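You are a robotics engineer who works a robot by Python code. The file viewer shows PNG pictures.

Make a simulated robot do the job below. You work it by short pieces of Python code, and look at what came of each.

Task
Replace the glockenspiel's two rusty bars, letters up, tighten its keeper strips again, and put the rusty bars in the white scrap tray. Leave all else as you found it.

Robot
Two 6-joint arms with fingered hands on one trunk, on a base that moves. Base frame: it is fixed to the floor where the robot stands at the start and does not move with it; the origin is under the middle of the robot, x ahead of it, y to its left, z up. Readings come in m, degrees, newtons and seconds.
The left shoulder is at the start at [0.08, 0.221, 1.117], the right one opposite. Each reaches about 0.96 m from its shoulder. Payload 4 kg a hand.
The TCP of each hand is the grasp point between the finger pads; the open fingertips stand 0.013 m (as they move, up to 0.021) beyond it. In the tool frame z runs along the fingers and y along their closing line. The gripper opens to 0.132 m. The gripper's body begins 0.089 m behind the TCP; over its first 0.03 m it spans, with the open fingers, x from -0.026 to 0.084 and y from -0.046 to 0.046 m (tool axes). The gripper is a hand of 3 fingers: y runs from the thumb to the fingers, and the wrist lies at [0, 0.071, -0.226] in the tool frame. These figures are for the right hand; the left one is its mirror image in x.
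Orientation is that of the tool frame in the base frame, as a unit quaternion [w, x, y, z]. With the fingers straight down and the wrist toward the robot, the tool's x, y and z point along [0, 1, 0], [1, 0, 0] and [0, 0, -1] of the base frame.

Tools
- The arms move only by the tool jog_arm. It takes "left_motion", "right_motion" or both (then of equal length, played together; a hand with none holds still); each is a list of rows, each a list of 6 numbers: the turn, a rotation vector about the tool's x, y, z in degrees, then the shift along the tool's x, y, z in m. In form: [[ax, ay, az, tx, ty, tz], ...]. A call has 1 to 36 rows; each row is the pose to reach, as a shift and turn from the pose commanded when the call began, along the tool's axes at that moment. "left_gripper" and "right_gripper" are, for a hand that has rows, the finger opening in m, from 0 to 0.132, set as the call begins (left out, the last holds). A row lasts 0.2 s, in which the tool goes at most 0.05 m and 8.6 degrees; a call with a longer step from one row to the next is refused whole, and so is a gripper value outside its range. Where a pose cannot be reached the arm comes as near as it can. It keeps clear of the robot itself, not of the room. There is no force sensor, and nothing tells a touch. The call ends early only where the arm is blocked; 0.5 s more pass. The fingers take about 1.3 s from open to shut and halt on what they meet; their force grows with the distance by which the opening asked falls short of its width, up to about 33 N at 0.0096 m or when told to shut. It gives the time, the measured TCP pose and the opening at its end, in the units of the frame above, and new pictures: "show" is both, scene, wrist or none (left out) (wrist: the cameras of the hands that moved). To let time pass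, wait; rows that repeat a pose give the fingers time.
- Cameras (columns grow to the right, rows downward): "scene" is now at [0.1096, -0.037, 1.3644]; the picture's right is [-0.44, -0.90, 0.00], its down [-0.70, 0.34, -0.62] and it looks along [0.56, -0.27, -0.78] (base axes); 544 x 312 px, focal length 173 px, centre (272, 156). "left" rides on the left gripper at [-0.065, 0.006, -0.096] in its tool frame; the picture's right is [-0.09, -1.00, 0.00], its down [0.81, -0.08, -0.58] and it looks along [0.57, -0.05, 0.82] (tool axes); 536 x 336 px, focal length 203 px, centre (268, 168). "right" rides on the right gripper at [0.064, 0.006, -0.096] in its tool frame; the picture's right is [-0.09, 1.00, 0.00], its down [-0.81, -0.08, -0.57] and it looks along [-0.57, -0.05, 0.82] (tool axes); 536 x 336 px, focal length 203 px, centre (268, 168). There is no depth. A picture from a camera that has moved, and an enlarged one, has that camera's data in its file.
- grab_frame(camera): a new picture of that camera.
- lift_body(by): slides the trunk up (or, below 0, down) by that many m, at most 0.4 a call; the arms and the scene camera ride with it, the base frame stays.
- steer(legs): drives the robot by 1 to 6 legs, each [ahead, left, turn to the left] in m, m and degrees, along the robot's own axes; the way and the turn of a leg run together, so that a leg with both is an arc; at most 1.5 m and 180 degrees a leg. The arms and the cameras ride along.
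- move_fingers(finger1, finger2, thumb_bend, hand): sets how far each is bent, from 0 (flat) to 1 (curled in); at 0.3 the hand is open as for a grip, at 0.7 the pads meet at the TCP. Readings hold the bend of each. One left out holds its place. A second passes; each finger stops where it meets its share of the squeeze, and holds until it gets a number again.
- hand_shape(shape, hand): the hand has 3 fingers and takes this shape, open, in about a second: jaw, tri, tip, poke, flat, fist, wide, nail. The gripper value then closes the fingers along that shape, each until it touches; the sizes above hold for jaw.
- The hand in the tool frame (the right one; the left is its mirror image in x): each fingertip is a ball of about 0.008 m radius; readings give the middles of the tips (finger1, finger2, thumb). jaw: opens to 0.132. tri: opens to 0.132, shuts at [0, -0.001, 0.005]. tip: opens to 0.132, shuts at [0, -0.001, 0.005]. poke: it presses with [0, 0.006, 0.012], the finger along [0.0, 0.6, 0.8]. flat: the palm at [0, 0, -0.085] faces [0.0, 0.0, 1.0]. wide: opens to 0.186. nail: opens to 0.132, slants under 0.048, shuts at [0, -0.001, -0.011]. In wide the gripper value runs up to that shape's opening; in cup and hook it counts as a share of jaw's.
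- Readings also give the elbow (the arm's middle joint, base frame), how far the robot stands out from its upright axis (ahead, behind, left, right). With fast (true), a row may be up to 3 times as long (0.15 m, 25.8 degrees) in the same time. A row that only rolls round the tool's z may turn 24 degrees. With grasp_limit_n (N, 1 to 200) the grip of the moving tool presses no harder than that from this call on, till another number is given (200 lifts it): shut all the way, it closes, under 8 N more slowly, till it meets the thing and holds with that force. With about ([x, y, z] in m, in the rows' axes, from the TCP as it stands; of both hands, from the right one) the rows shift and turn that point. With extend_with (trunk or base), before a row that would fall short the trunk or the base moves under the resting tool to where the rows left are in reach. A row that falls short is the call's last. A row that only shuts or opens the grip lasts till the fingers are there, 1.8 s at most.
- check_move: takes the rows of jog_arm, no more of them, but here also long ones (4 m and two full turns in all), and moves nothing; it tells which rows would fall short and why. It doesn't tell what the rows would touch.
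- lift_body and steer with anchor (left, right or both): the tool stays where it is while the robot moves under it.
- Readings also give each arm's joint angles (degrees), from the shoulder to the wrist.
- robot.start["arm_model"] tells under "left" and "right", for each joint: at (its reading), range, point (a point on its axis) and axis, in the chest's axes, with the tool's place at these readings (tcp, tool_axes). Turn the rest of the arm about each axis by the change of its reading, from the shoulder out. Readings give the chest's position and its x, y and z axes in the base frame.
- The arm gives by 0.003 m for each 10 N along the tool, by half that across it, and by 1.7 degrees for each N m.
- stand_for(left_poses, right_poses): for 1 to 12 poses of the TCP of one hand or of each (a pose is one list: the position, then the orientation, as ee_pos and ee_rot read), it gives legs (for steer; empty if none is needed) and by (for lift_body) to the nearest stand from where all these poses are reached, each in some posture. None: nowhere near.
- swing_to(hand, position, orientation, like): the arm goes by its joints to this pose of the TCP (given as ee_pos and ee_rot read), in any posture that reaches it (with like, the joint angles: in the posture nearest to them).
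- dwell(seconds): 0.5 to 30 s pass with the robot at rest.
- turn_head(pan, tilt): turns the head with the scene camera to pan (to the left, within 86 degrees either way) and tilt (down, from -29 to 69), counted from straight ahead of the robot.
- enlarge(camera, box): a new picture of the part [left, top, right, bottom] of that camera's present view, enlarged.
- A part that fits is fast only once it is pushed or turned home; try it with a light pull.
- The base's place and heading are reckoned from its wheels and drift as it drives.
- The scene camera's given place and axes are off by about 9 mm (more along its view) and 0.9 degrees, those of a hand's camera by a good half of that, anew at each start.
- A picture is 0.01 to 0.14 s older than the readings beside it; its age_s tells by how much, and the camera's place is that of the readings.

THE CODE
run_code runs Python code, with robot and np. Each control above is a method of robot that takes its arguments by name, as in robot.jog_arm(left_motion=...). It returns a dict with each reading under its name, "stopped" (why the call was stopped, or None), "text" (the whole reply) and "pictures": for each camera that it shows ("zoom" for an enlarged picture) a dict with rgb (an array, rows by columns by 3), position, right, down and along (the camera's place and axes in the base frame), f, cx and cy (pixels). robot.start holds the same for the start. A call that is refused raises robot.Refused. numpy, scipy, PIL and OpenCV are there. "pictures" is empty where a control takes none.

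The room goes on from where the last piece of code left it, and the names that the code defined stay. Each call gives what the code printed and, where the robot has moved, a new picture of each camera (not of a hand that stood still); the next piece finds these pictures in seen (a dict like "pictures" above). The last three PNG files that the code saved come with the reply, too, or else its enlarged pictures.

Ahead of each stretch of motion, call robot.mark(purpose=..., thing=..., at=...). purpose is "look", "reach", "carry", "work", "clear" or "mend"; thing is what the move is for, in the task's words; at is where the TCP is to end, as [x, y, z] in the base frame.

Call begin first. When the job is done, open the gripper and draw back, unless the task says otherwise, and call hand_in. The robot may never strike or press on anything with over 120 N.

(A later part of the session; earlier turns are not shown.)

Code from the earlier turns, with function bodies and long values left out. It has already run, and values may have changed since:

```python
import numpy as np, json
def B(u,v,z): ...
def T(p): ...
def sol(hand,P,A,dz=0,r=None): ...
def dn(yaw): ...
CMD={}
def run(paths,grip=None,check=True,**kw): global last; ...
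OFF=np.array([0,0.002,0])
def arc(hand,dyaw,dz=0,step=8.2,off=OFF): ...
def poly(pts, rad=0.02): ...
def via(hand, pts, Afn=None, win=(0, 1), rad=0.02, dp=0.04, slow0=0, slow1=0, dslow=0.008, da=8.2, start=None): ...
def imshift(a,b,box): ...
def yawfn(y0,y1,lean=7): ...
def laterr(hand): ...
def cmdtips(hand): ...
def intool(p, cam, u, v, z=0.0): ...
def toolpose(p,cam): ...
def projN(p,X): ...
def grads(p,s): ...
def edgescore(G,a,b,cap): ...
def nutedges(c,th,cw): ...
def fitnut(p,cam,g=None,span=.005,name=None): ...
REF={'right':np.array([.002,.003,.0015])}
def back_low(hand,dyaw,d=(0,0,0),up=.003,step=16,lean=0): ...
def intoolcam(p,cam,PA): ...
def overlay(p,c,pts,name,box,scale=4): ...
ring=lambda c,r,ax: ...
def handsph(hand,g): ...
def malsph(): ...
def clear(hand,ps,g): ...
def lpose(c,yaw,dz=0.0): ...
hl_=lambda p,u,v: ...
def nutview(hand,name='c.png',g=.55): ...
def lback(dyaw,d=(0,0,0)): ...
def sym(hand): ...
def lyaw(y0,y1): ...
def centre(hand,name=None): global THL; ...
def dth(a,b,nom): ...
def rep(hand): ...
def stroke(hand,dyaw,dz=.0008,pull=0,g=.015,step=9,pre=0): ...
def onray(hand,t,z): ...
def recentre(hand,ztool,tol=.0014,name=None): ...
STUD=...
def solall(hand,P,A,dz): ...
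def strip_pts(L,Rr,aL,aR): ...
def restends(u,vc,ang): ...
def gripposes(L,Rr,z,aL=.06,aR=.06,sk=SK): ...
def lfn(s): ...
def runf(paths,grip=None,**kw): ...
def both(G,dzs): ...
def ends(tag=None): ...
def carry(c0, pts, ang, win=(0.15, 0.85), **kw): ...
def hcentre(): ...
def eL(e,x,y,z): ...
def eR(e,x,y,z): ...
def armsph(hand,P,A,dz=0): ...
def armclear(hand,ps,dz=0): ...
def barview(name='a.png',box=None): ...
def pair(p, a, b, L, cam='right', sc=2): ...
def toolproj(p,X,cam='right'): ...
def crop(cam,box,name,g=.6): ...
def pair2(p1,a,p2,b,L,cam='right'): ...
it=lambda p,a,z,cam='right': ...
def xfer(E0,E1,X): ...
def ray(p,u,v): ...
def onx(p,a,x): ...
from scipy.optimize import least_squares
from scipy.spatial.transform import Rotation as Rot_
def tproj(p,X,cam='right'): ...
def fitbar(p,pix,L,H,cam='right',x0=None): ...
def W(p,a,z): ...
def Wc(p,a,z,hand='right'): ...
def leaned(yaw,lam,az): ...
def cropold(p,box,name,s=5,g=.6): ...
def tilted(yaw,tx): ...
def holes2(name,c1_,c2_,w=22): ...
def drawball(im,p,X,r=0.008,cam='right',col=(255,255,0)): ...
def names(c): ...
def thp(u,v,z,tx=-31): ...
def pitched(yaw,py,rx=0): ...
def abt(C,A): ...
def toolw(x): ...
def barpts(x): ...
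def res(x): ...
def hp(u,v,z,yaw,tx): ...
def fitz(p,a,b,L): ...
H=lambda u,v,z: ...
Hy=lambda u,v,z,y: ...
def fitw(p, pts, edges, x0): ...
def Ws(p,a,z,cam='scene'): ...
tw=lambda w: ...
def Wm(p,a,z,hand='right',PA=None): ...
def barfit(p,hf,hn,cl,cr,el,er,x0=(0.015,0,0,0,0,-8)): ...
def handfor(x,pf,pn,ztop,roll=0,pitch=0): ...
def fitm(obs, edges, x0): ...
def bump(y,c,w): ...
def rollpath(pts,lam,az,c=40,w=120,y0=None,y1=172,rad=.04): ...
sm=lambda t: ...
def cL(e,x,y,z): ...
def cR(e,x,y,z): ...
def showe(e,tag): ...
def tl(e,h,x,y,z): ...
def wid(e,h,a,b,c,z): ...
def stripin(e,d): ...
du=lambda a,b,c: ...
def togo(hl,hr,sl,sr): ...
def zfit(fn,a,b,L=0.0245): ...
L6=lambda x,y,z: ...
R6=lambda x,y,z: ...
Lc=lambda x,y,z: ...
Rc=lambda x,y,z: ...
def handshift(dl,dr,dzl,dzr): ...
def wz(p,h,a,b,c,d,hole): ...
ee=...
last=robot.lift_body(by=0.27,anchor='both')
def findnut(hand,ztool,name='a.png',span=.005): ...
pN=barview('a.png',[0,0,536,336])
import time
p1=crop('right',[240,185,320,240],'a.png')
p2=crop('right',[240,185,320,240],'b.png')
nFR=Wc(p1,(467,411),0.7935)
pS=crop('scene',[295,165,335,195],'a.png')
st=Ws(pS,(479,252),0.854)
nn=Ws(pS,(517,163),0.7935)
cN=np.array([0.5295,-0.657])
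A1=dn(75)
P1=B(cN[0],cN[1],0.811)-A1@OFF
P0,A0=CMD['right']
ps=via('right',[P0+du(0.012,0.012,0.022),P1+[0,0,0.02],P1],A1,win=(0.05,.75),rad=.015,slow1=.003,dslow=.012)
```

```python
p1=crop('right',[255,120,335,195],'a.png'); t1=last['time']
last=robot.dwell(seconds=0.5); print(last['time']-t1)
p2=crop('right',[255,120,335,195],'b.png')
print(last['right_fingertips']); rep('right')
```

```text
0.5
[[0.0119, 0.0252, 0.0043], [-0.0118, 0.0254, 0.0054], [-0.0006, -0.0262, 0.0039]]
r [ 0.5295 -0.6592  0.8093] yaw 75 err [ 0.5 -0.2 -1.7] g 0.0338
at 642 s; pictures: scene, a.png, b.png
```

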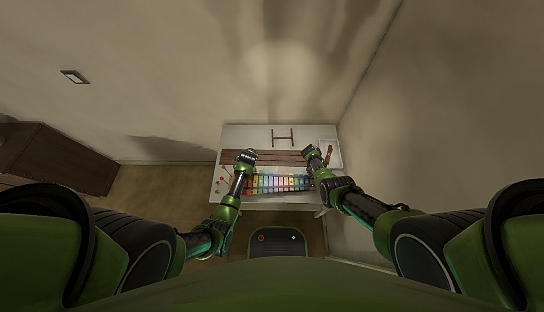

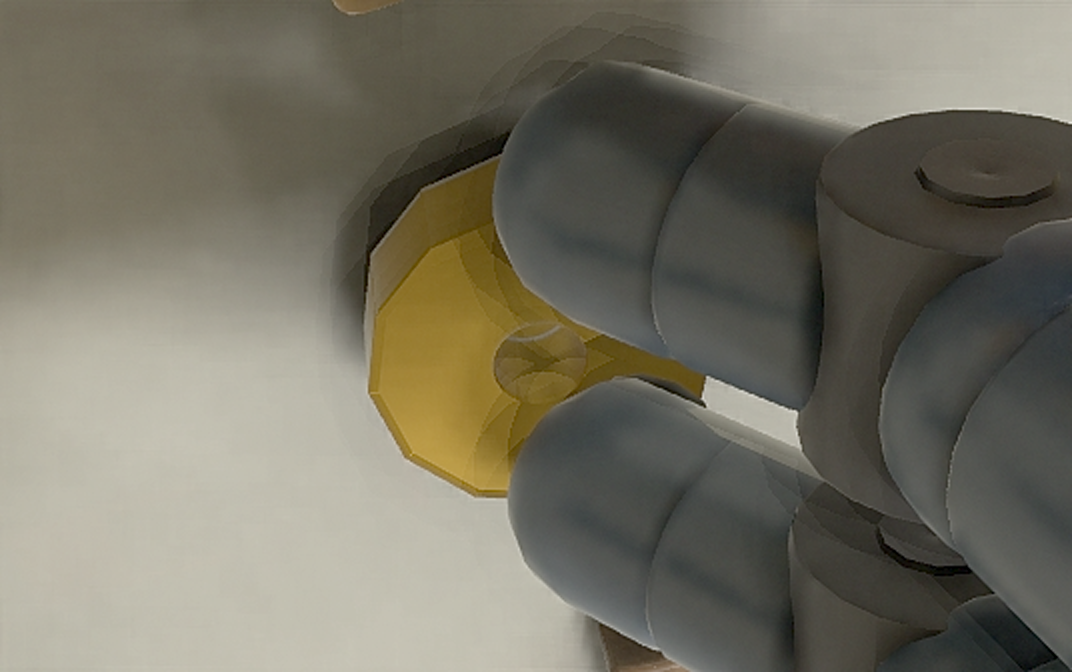

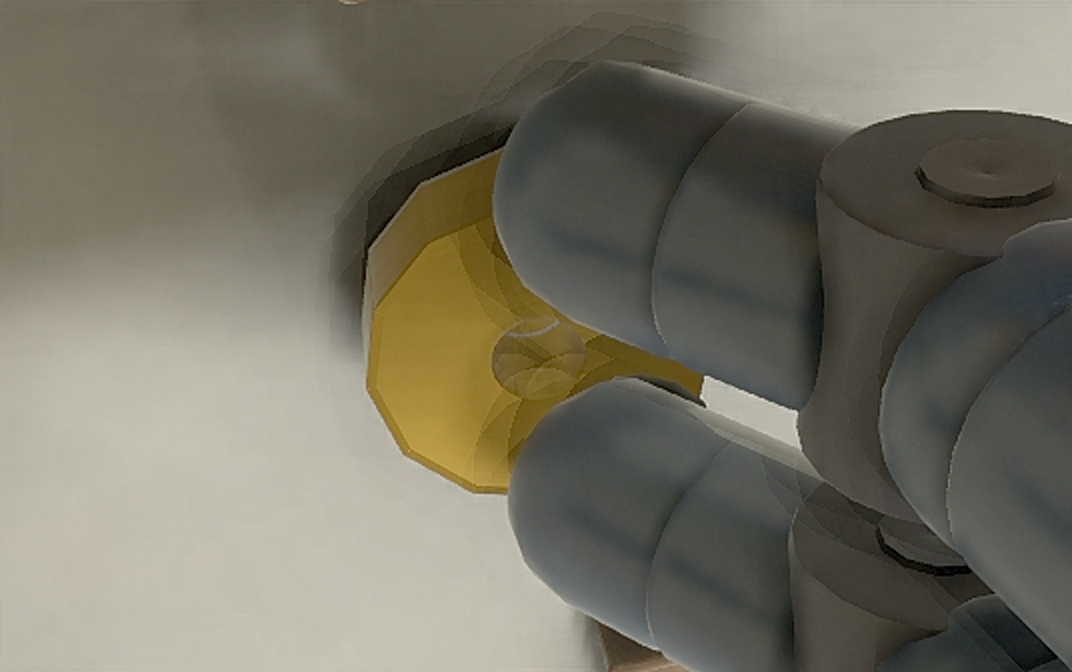

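```python
pN2=barview('a.png',[0,0,536,336])
print('nut',Wc(p2,(538,358),0.7945),'dia',np.linalg.norm(Wc(p2,(366,388),0.7945)-Wc(p2,(538,358),0.7945))*2)
print('stud',Wc(pN2,(613,152),0.855),'NR nut',Wc(pN2,(137,45),0.7945))
pS2=crop('scene',[295,160,335,195],'b.png')
print(last['robot x, y, heading'],last['chest position'])
```

```text
nut [ 0.54   -0.6412  0.7945] dia 0.024889865476529223
stud [ 0.4804 -0.6288  0.855 ] NR nut [ 0.437  -0.7153  0.7945]
[0.0946, -0.4102, 10.0] [0.0961, -0.4086, 1.5859]
at 642 s; pictures: a.png, b.png
```

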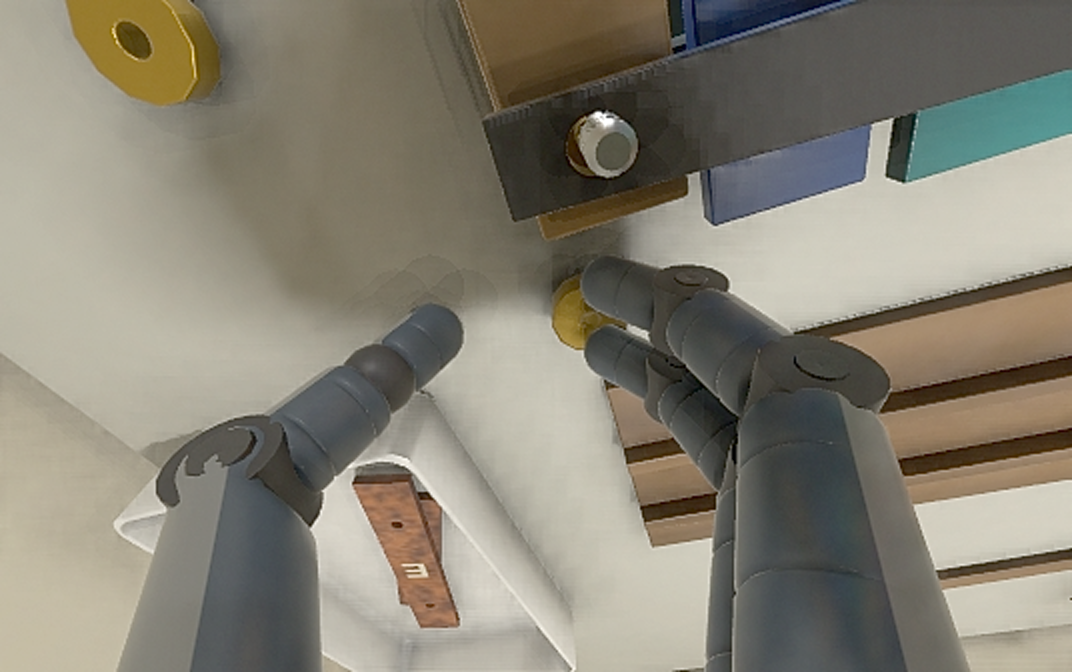

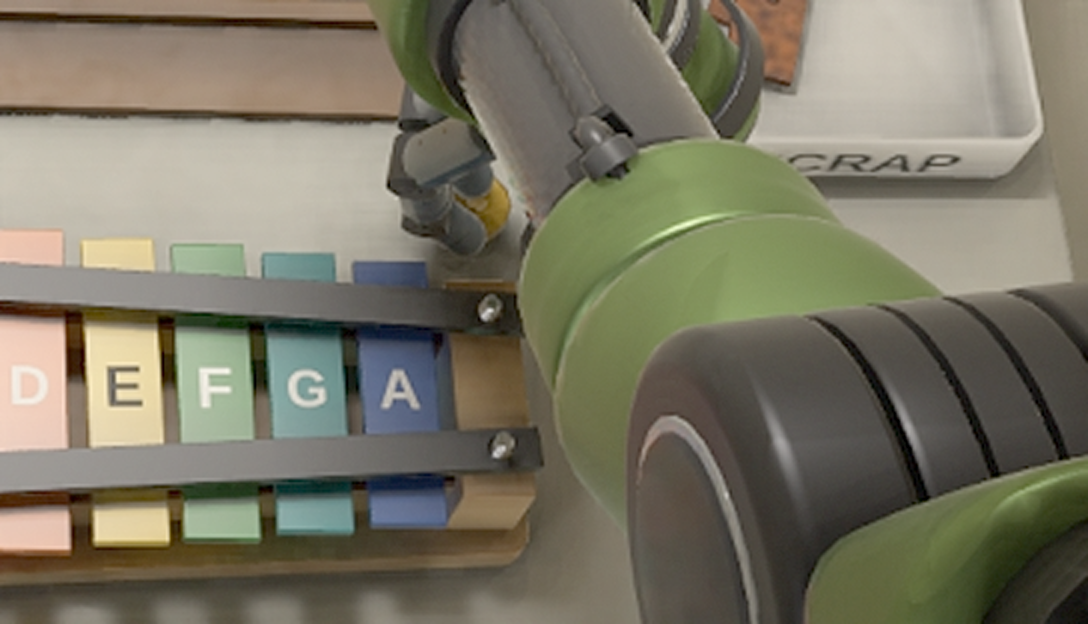

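```python
cN=np.array([0.540,-0.6412]); A1=dn(88); P1=B(cN[0],cN[1],0.8115)-A1@OFF
P0,A0=CMD['right']
ps=via('right',[(P0+P1)/2+[0,0,0.004],P1],A1,rad=.01,dp=.012)
r=run({'right':ps},{'right':0.038})
t2,t,th,sc=findnut('right',0.017,span=.007)
```

```text
r [ 0.5388 -0.6458  0.8118] yaw 88 err [-1.1 -2.6  0.3] g 0.0376 
nut in tool [-0.0012  0.0024  0.0179] on ray [-0.0006  0.0025  0.017 ] th 1.4 score 0.93
at 643 s; pictures: scene, right, a.png
```

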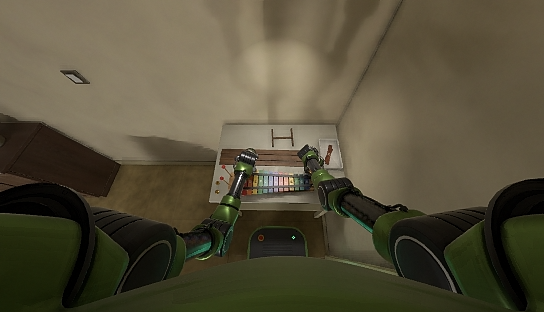

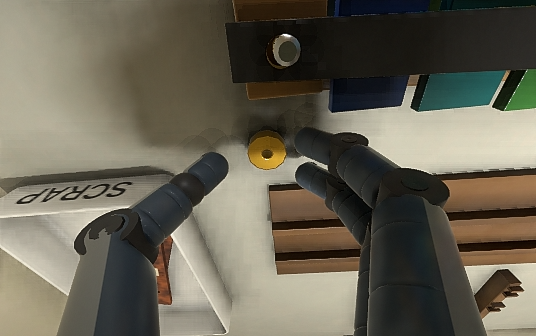

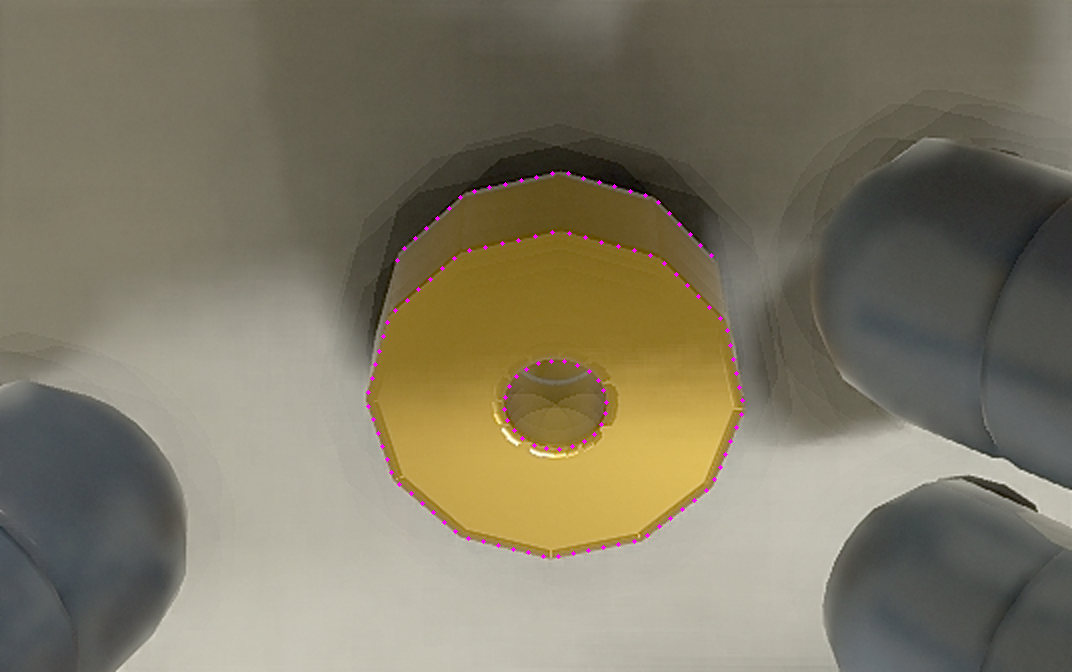

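```python
pSt=crop('right',[215,15,335,95],'b.png'); PSt=CMD['right']
P,A=CMD['right']; d=A@np.r_[t[:2]-REF['right'][:2],0]; d[2]=0
Pg=P+d+[0,0,-(t[2]-0.0013)]
r=run({'right':[(P+d+[0,0,-0.007],A),(Pg+[0,0,0.003],A),(Pg,A)]})
r=run({'right':[CMD['right']]},{'right':0.015})
print(last['right_fingertips'])
p=nutview('right','v.png'); tN,X,th,sc=fitnut(p,'right',name='a.png'); print(tN,th,sc)
```

```text
r [ 0.5446 -0.6435  0.7942] yaw 88 err [ 3.  -1.  -0.7] g 0.0378 
r [ 0.5431 -0.6429  0.7936] yaw 88 err [ 1.5 -0.5 -1.3] g 0.0216 
[[0.0122, 0.013, 0.0034], [-0.0122, 0.0159, 0.0044], [-0.0005, -0.0132, -0.0002]]
[0.0005 0.0042 0.0001] 26.18546764049559 0.46287391854183474
at 645 s; pictures: scene, right, b.png, v.png, a.png
```

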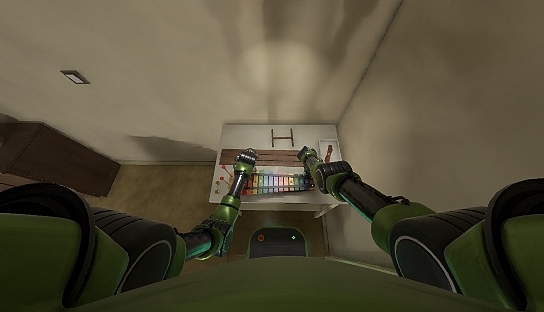

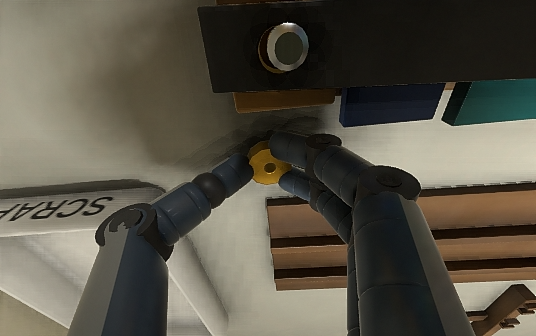

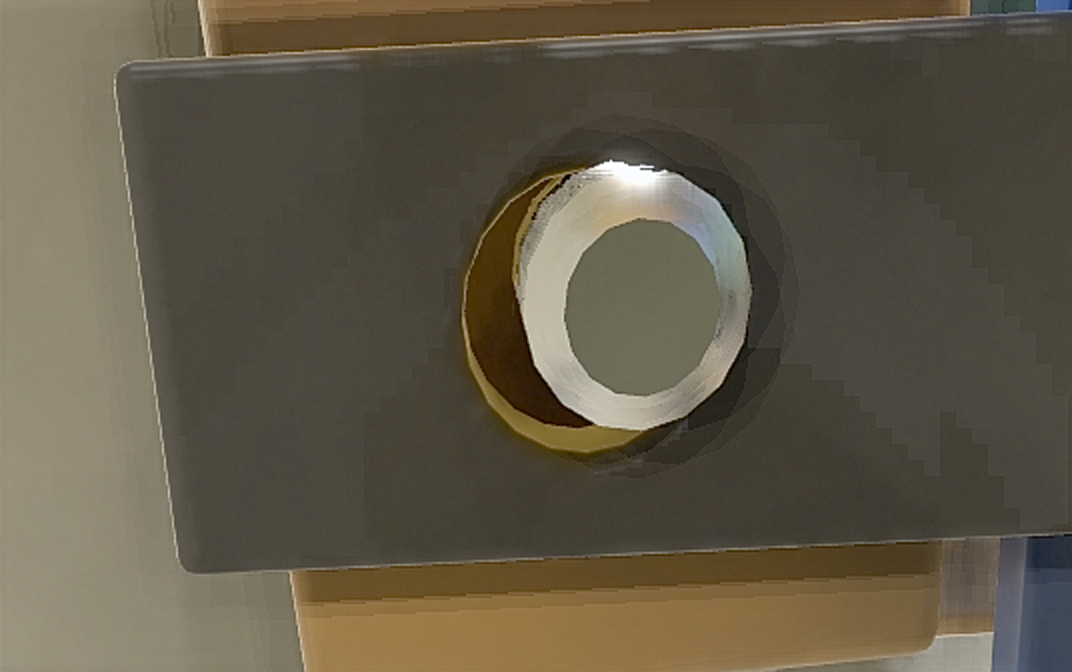

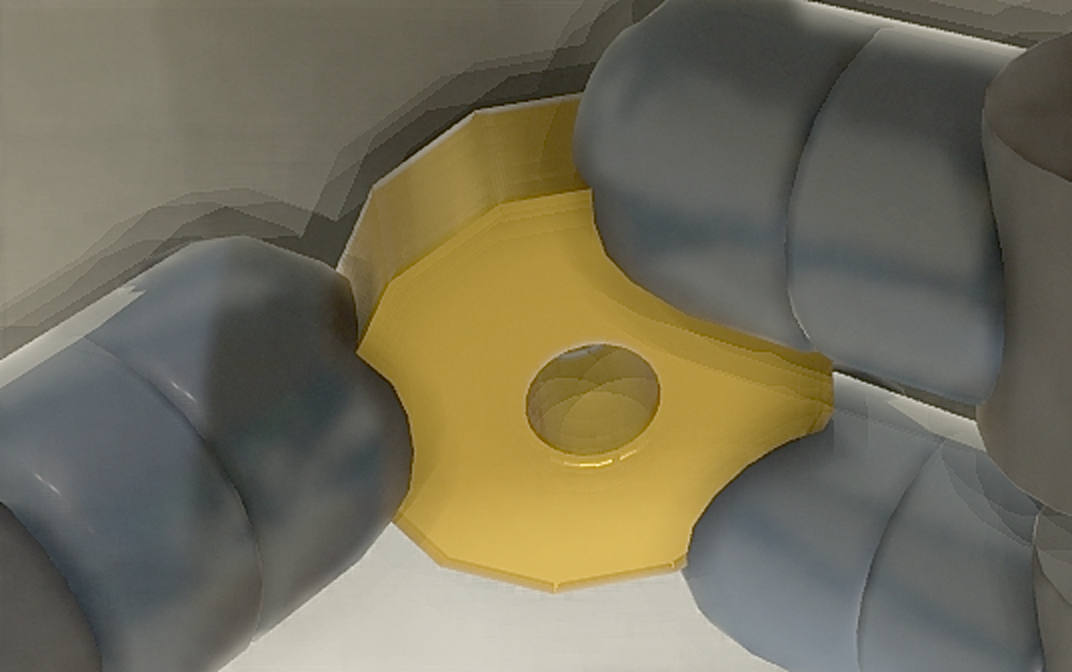

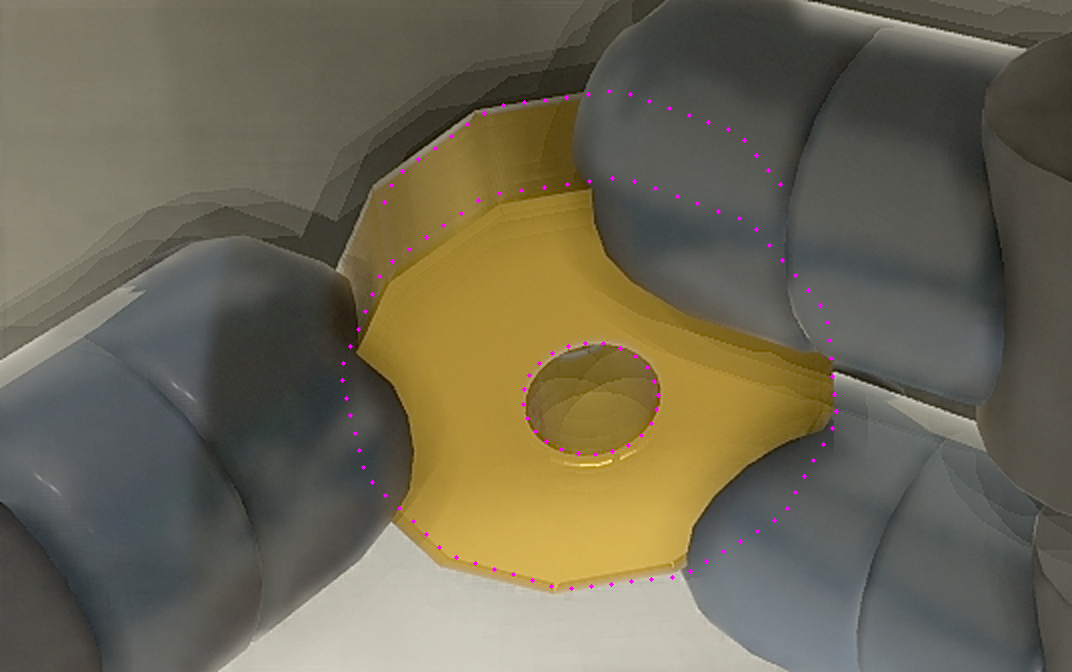

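```python
def nut6(p,cam,verts,hole,x0=None):
    # verts: list of (index, bottom?, pix); index counts clockwise in the picture from the vertex at the picture's bottom
    def model(x):
        R_=Rot_.from_rotvec(np.radians([x[3],x[4],0])).as_matrix()
        def v(i,b):
            a=np.radians(180+x[5]+30*i); return x[:3]+R_@np.array([0.0125*np.cos(a),0.0125*np.sin(a),0.0093 if b else 0.0003])
        return v,R_
    def res(x):
        v,R_=model(x); r=[tproj(p,v(i,b),cam)-np.array(a) for i,b,a in verts]
        if hole is not None: r.append(tproj(p,x[:3],cam)-np.array(hole))
        return np.concatenate(r)
    s=least_squares(res,np.array([0,0.003,0,0,0,0.]) if x0 is None else x0,x_scale=[.001]*3+[1]*3)
    print('nut',np.round(s.x[:3]*1000,1),'tilt about x,y',np.round(s.x[3:5],1),'phase %.1f'%s.x[5],'res',np.round(s.fun,0)); return s.x
pG=p
x6=nut6(pG,'right',[(0,0,(555,592)),(1,0,(443,565)),(4,0,(388,283)),(5,0,(497,205)),(11,0,(687,570)),(9,0,(832,420)),(4,1,(372,186)),(5,1,(476,112))],(593,399))
```

```text
nut [ 0.9  4.3 -0.8] tilt about x,y [6.8 2.4] phase 13.2 res [ 2.  1.  0. -0. -1.  0. -2.  0. -9.  2.  3. -8.  4. -0.  1. -1.  0.  5.]
at 645 s; pictures: none, as the robot has not moved
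```

```python
r=run({'right':[CMD['right']]*2},grasp_limit_n=7)
print(last['right_fingertips'])
p=nutview('right','v.png'); tN,X,th,sc=fitnut(p,'right',name='a.png'); print(tN,th,sc)
```

```text
r [ 0.5434 -0.6427  0.7938] yaw 88 err [ 1.8 -0.3 -1.1] g 0.0203 
[[0.0118, 0.0146, 0.0038], [-0.0122, 0.0159, 0.0044], [-0.0007, -0.0164, 0.0031]]
[0.0018 0.0022 0.0006] 24.506825171108527 0.6932015857801272
at 646 s; pictures: scene, v.png, a.png
```

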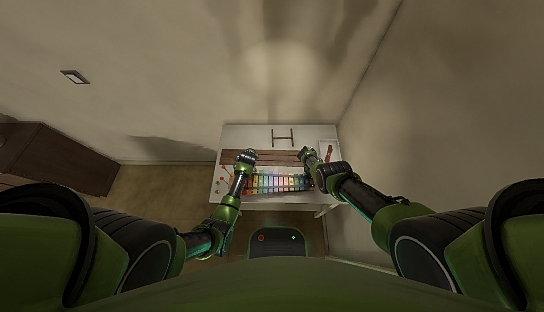

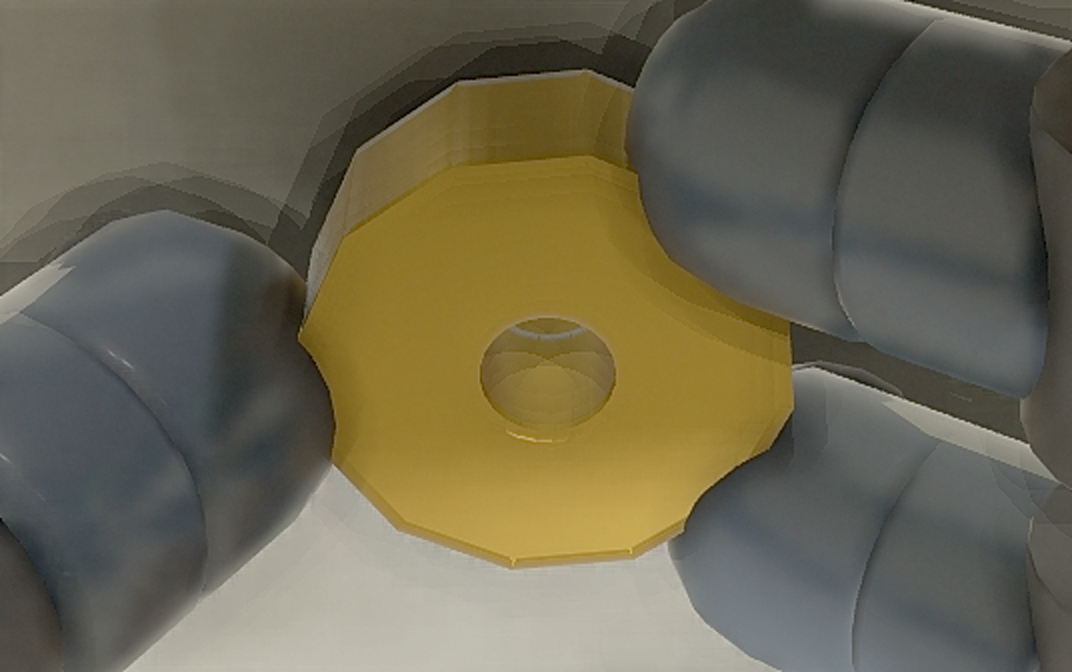

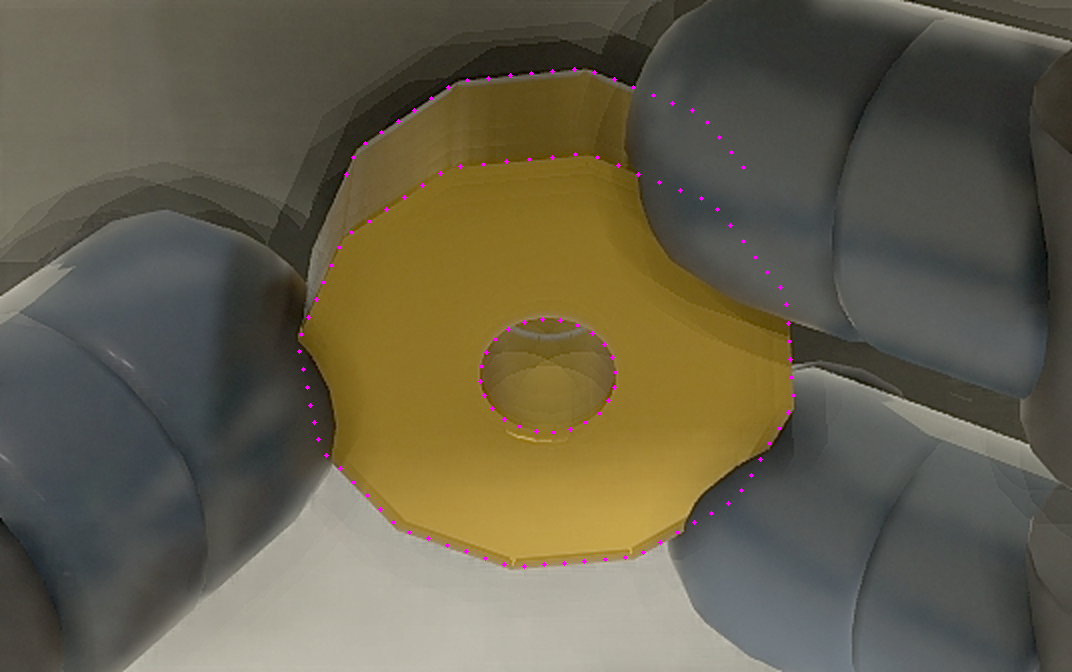

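```python
def Wp(p,a,z,PA,hand='right'):
    P0,A0=PA; o=P0+A0@it(p,a,0.0,hand); d=A0@(it(p,a,0.1,hand)-it(p,a,0.0,hand)); return T(o+d*(z-o[2])/d[2])
s1=Wp(pSt,(643,306),0.854,PSt); c1=Wp(pSt,(116,66),0.843,PSt); c2=Wp(pSt,(180,573),0.843,PSt); print(s1,c1,c2,np.linalg.norm(c1-c2))
pSt2=crop('right',[190,0,340,100],'b.png')
print(Wc(pSt2,(721,333),0.854))
```

```text
[ 0.4807 -0.6285  0.854 ] [ 0.4736 -0.6426  0.843 ] [ 0.4876 -0.6439  0.843 ] 0.01406947561774689
[ 0.4807 -0.6282  0.854 ]
at 646 s; pictures: b.png
```

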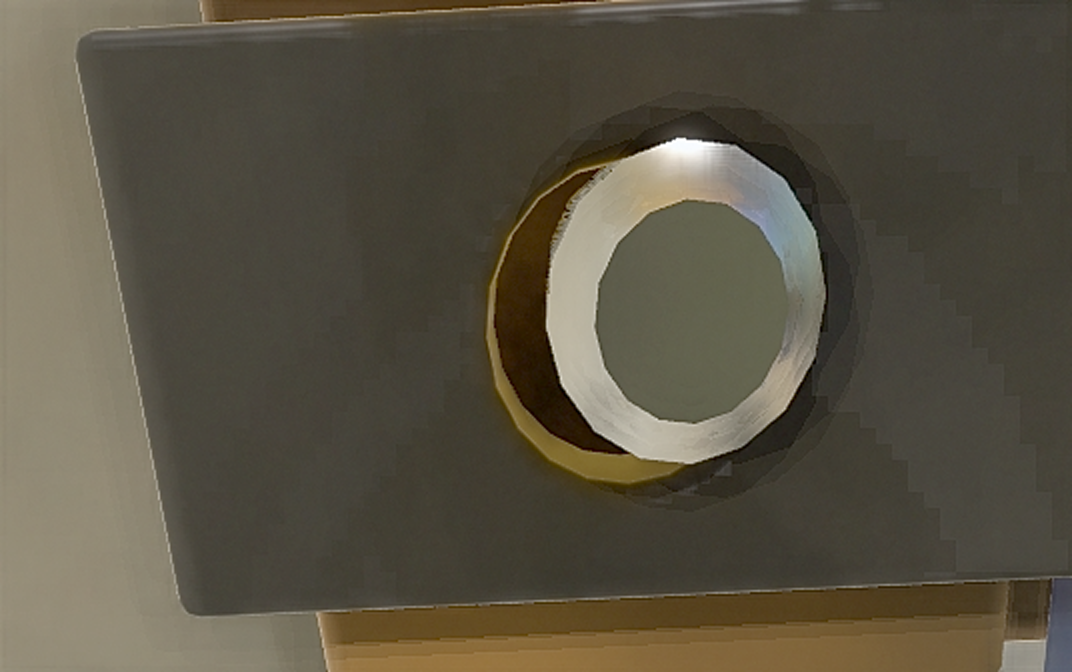

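```python
s2=Wc(pSt2,(692,311),0.854); print(s2)
sFR=(s1+s2)/2
P0,A=CMD['right']; Pt=B(sFR[0],sFR[1],0.872)-A@tN
ps=via('right',[np.r_[P0[:2],0.884],np.r_[Pt[:2],0.884],Pt],None,rad=.015,dp=.03,slow0=.004,slow1=.004,dslow=.008)
robot.mark(purpose='carry',thing='thumb nut of the far keeper strip, right end',at=(Pt-[0,0,0.012]).tolist())
r=run({'right':ps})
p=nutview('right','v.png'); tN2,X,th,sc=fitnut(p,'right'); print(tN2,th,sc)
pH=crop('right',[200,100,330,190],'a.png')
pS=crop('scene',[295,160,335,195],'b.png')
```

```text
[ 0.4803 -0.6288  0.854 ]
r [ 0.4841 -0.6323  0.8733] yaw 88 err [ 1.9 -1.4  0.7] g 0.017 
[0.0019 0.002  0.0015] 23.513207699913423 0.6993049428716219
at 648 s; pictures: scene, right, v.png, a.png, b.png
```

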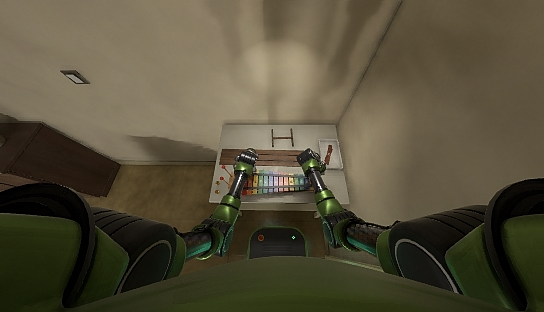

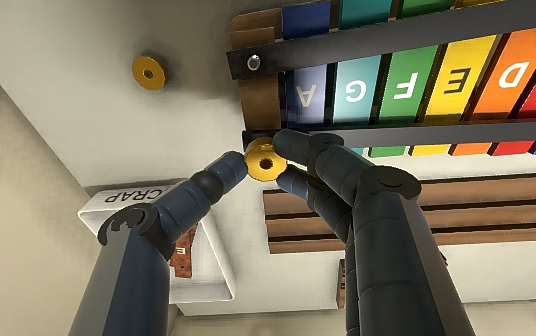

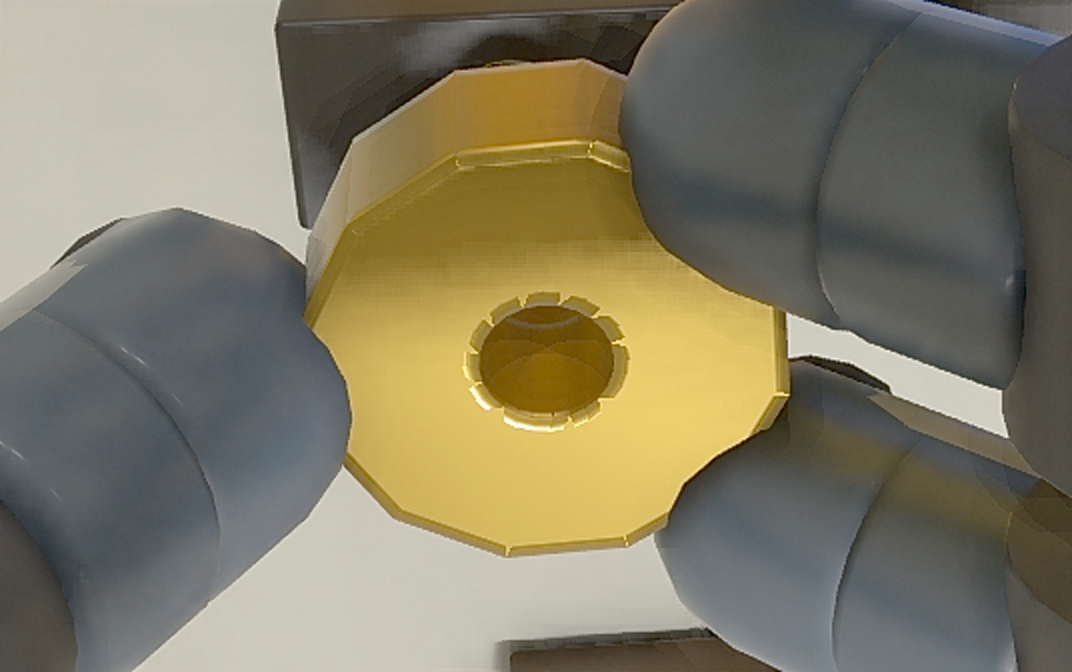

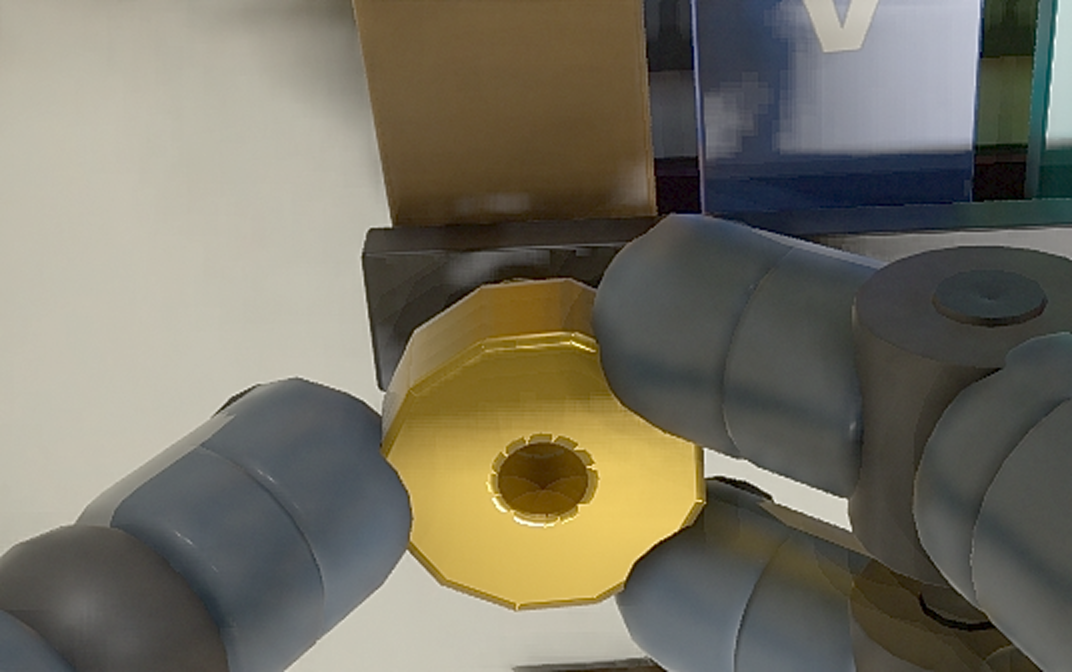

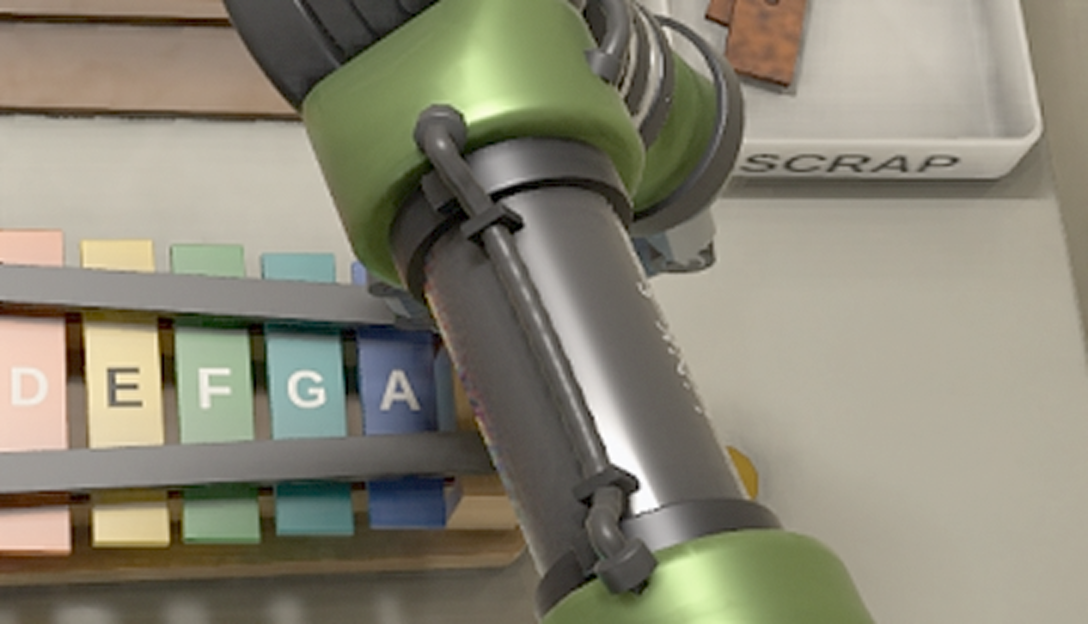

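```python
P,A=CMD['right']; print('nut',T(P+A@tN2))
for z in (0.841,0.843): 
    a,b=Wc(p,(276,24),z),Wc(p,(302,226),z); print(z,a-c1,b-c2,np.linalg.norm(a-b))
pNR=crop('right',[225,40,285,85],'a.png')
```

```text
nut [ 0.4804 -0.6288  0.8711]
0.841 [ 0.0001 -0.0018 -0.002 ] [-0.     -0.0017 -0.002 ] 0.013924629831380294
0.843 [-0.0008 -0.0014  0.    ] [-0.0011 -0.0013  0.    ] 0.013701523728585257
at 648 s; pictures: a.png
```

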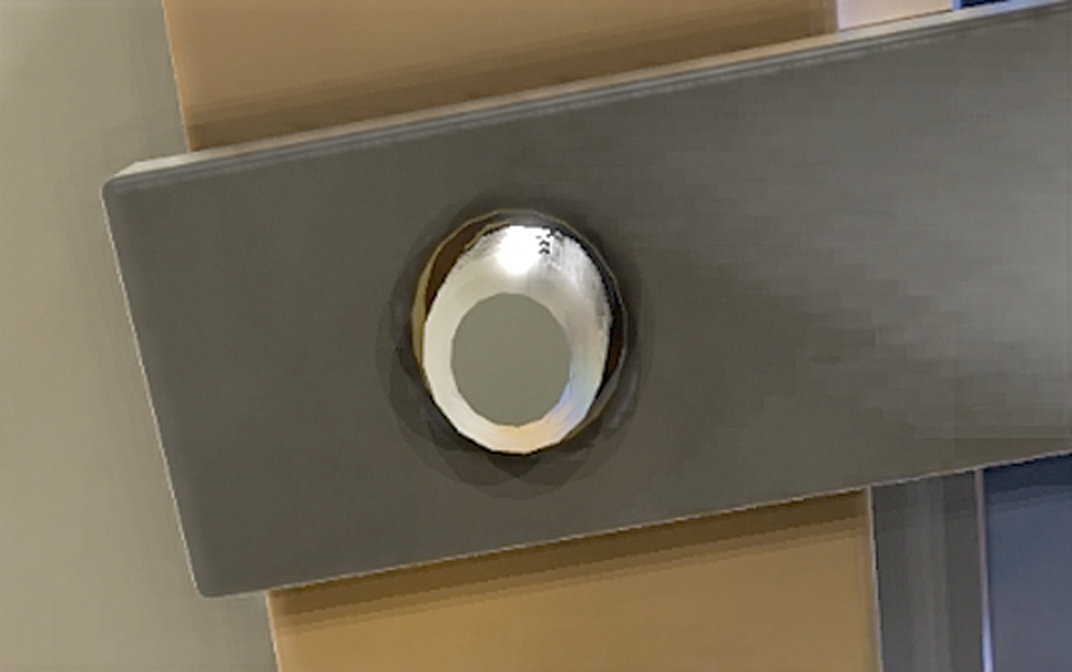

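```python
for z in (0.852,0.854):
    q=Wc(pNR,(511,360),z); print(q,'-> FR',q[:2]+STUD['FR']-STUD['NR'])
for z in (0.841,0.843): print(np.linalg.norm(Wc(pNR,(102,185),z)-Wc(pNR,(199,597),z)))
print('both studs in strip picture',cR(ee,757,130,0.854),cR(ee,1160,-14,0.854))
```

```text
[ 0.432 -0.629  0.852] -> FR [ 0.4798 -0.6303]
[ 0.4317 -0.6288  0.854 ] -> FR [ 0.4795 -0.6301]
0.01397695479019385
0.01375301031555103
both studs in strip picture [ 0.4203 -0.6444  0.854 ] [ 0.4109 -0.586   0.854 ]
at 648 s; pictures: none, as the robot has not moved
```

```python
P,A=CMD['right']; P1=P+du(0,-0.0015,0)
r=run({'right':[(P1+[0,0,-z],A) for z in (0.002,0.005,0.008,0.011,0.0134)]})
print(last['right_fingertips'])
p=nutview('right','v.png'); tN3,X,th,sc=fitnut(p,'right'); print(tN3,th,sc)
pH=crop('right',[200,100,330,190],'a.png')
```

```text
r [ 0.4833 -0.6331  0.8615] yaw 88 err [ 1.1 -0.8  2.3] g 0.0163 
[[0.0117, 0.0151, 0.0045], [-0.0123, 0.0147, 0.0047], [0.0, -0.0148, 0.0024]]
[ 0.0027  0.0025 -0.    ] 18.553202374201547 0.7127734838062022
at 650 s; pictures: scene, right, v.png, a.png
```

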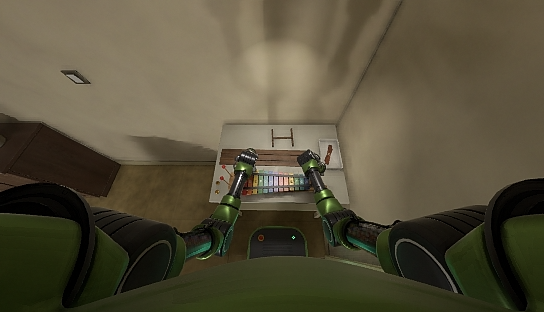

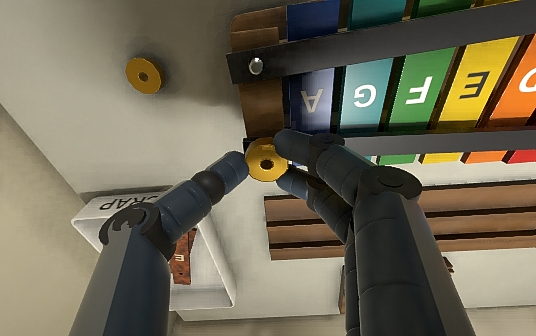

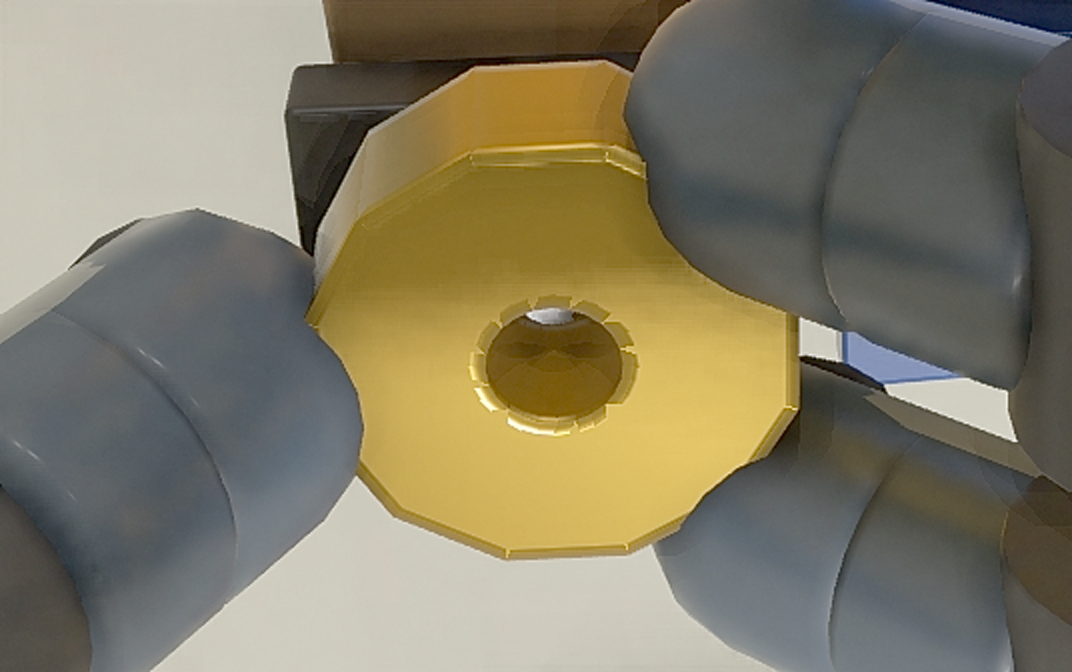

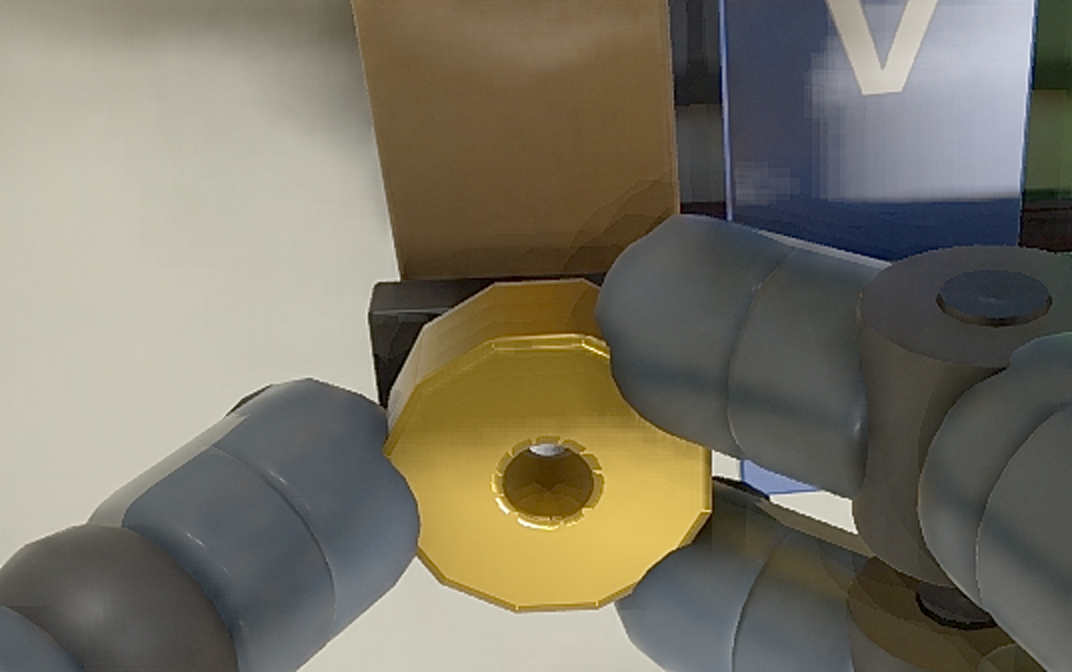

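```python
robot.mark(purpose='work',thing='thumb nut of the far keeper strip, right end',at=(CMD['right'][0]-[0,0,0.002]).tolist())
ps=arc('right',-238,dz=-0.0003,step=8.5,off=np.r_[tN3[:2]*0.75+OFF[:2]*0.25,0])
print(len(ps),[round(sol('right',*q)[0][5]) for q in ps[::3]])
r=run({'right':ps},grasp_limit_n=10)
print(last['right_fingertips'])
p=nutview('right','v.png'); tN4,X4,th4,sc=fitnut(p,'right'); print(tN4,T(X4),th4,sc,'turned',dth(th,th4,-238))
pH=crop('right',[200,100,330,190],'a.png')
```

```text
28 [-90, -101, -108, -110, -109, -103, -92, -78, -61, -45]
r [ 0.4826 -0.628   0.8605] yaw -150 err [ 1.3 -1.1  1.6] g 0.0175 
[[0.012, 0.0135, 0.0038], [-0.012, 0.0135, 0.0035], [0.0, -0.0171, 0.0029]]
[ 0.0026  0.0014 -0.001 ] [ 0.4818 -0.6291  0.8604] 23.271499808724805 0.7282533071325947 turned -235.28170256547673
at 656 s; pictures: scene, right, v.png, a.png
```

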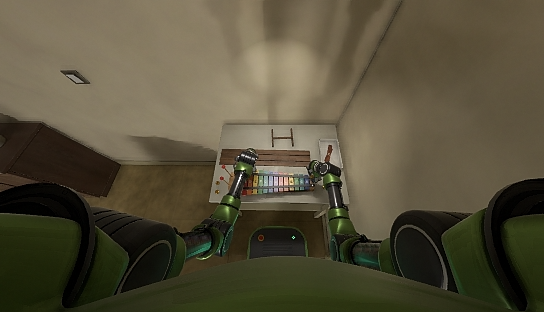

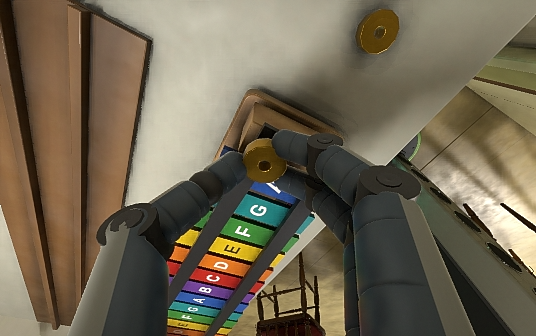

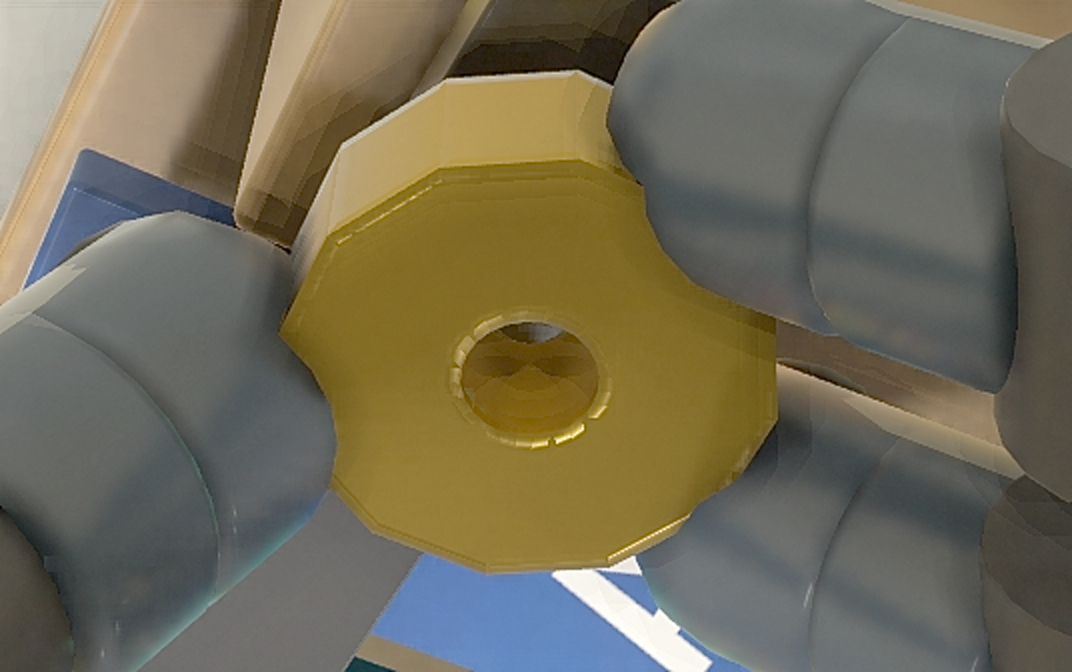

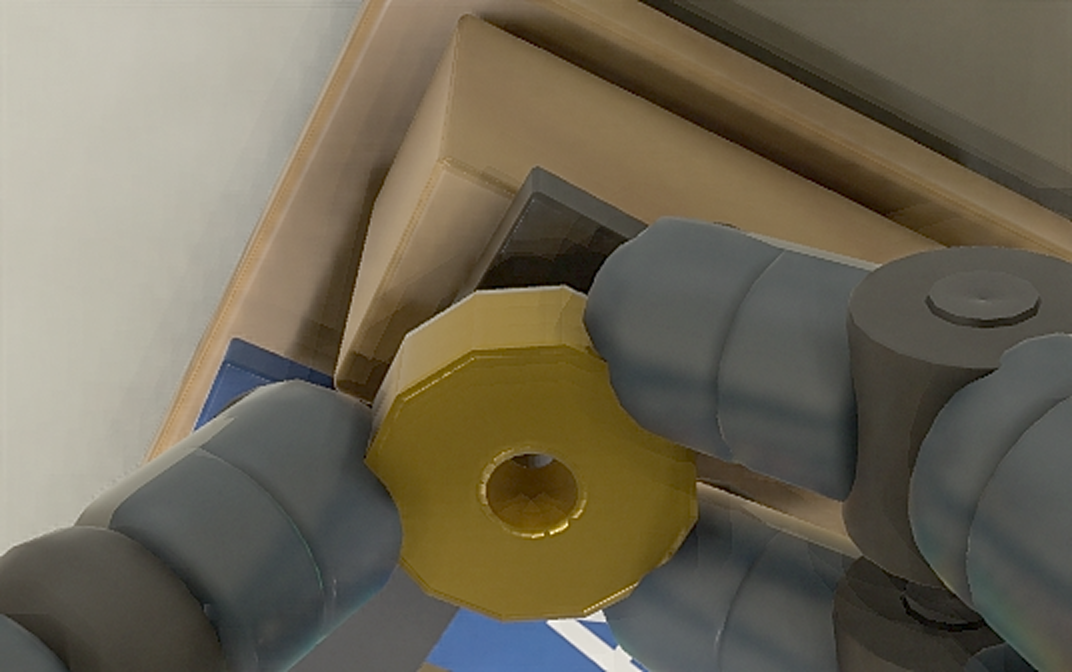

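```python
P,A=CMD['right']
r=run({'right':[(P+[0,0,0.0025],A),(P+[0,0,0.005],A)]})
print(last['right_fingertips'])
p=nutview('right','v.png'); tN5,X5,th5,sc=fitnut(p,'right'); print(tN5,T(X5),th5,sc)
pH=crop('right',[200,100,330,190],'a.png')
```

```text
r [ 0.4833 -0.6279  0.862 ] yaw -150 err [ 2.  -0.9 -1.9] g 0.0165 
[[0.0116, 0.0152, 0.0045], [-0.0124, 0.0141, 0.0046], [0.0002, -0.0171, 0.0039]]
[0.0026 0.0012 0.0013] [ 0.4803 -0.6297  0.8598] 24.886387405809643 0.7314538233467488
at 657 s; pictures: scene, v.png, a.png
```

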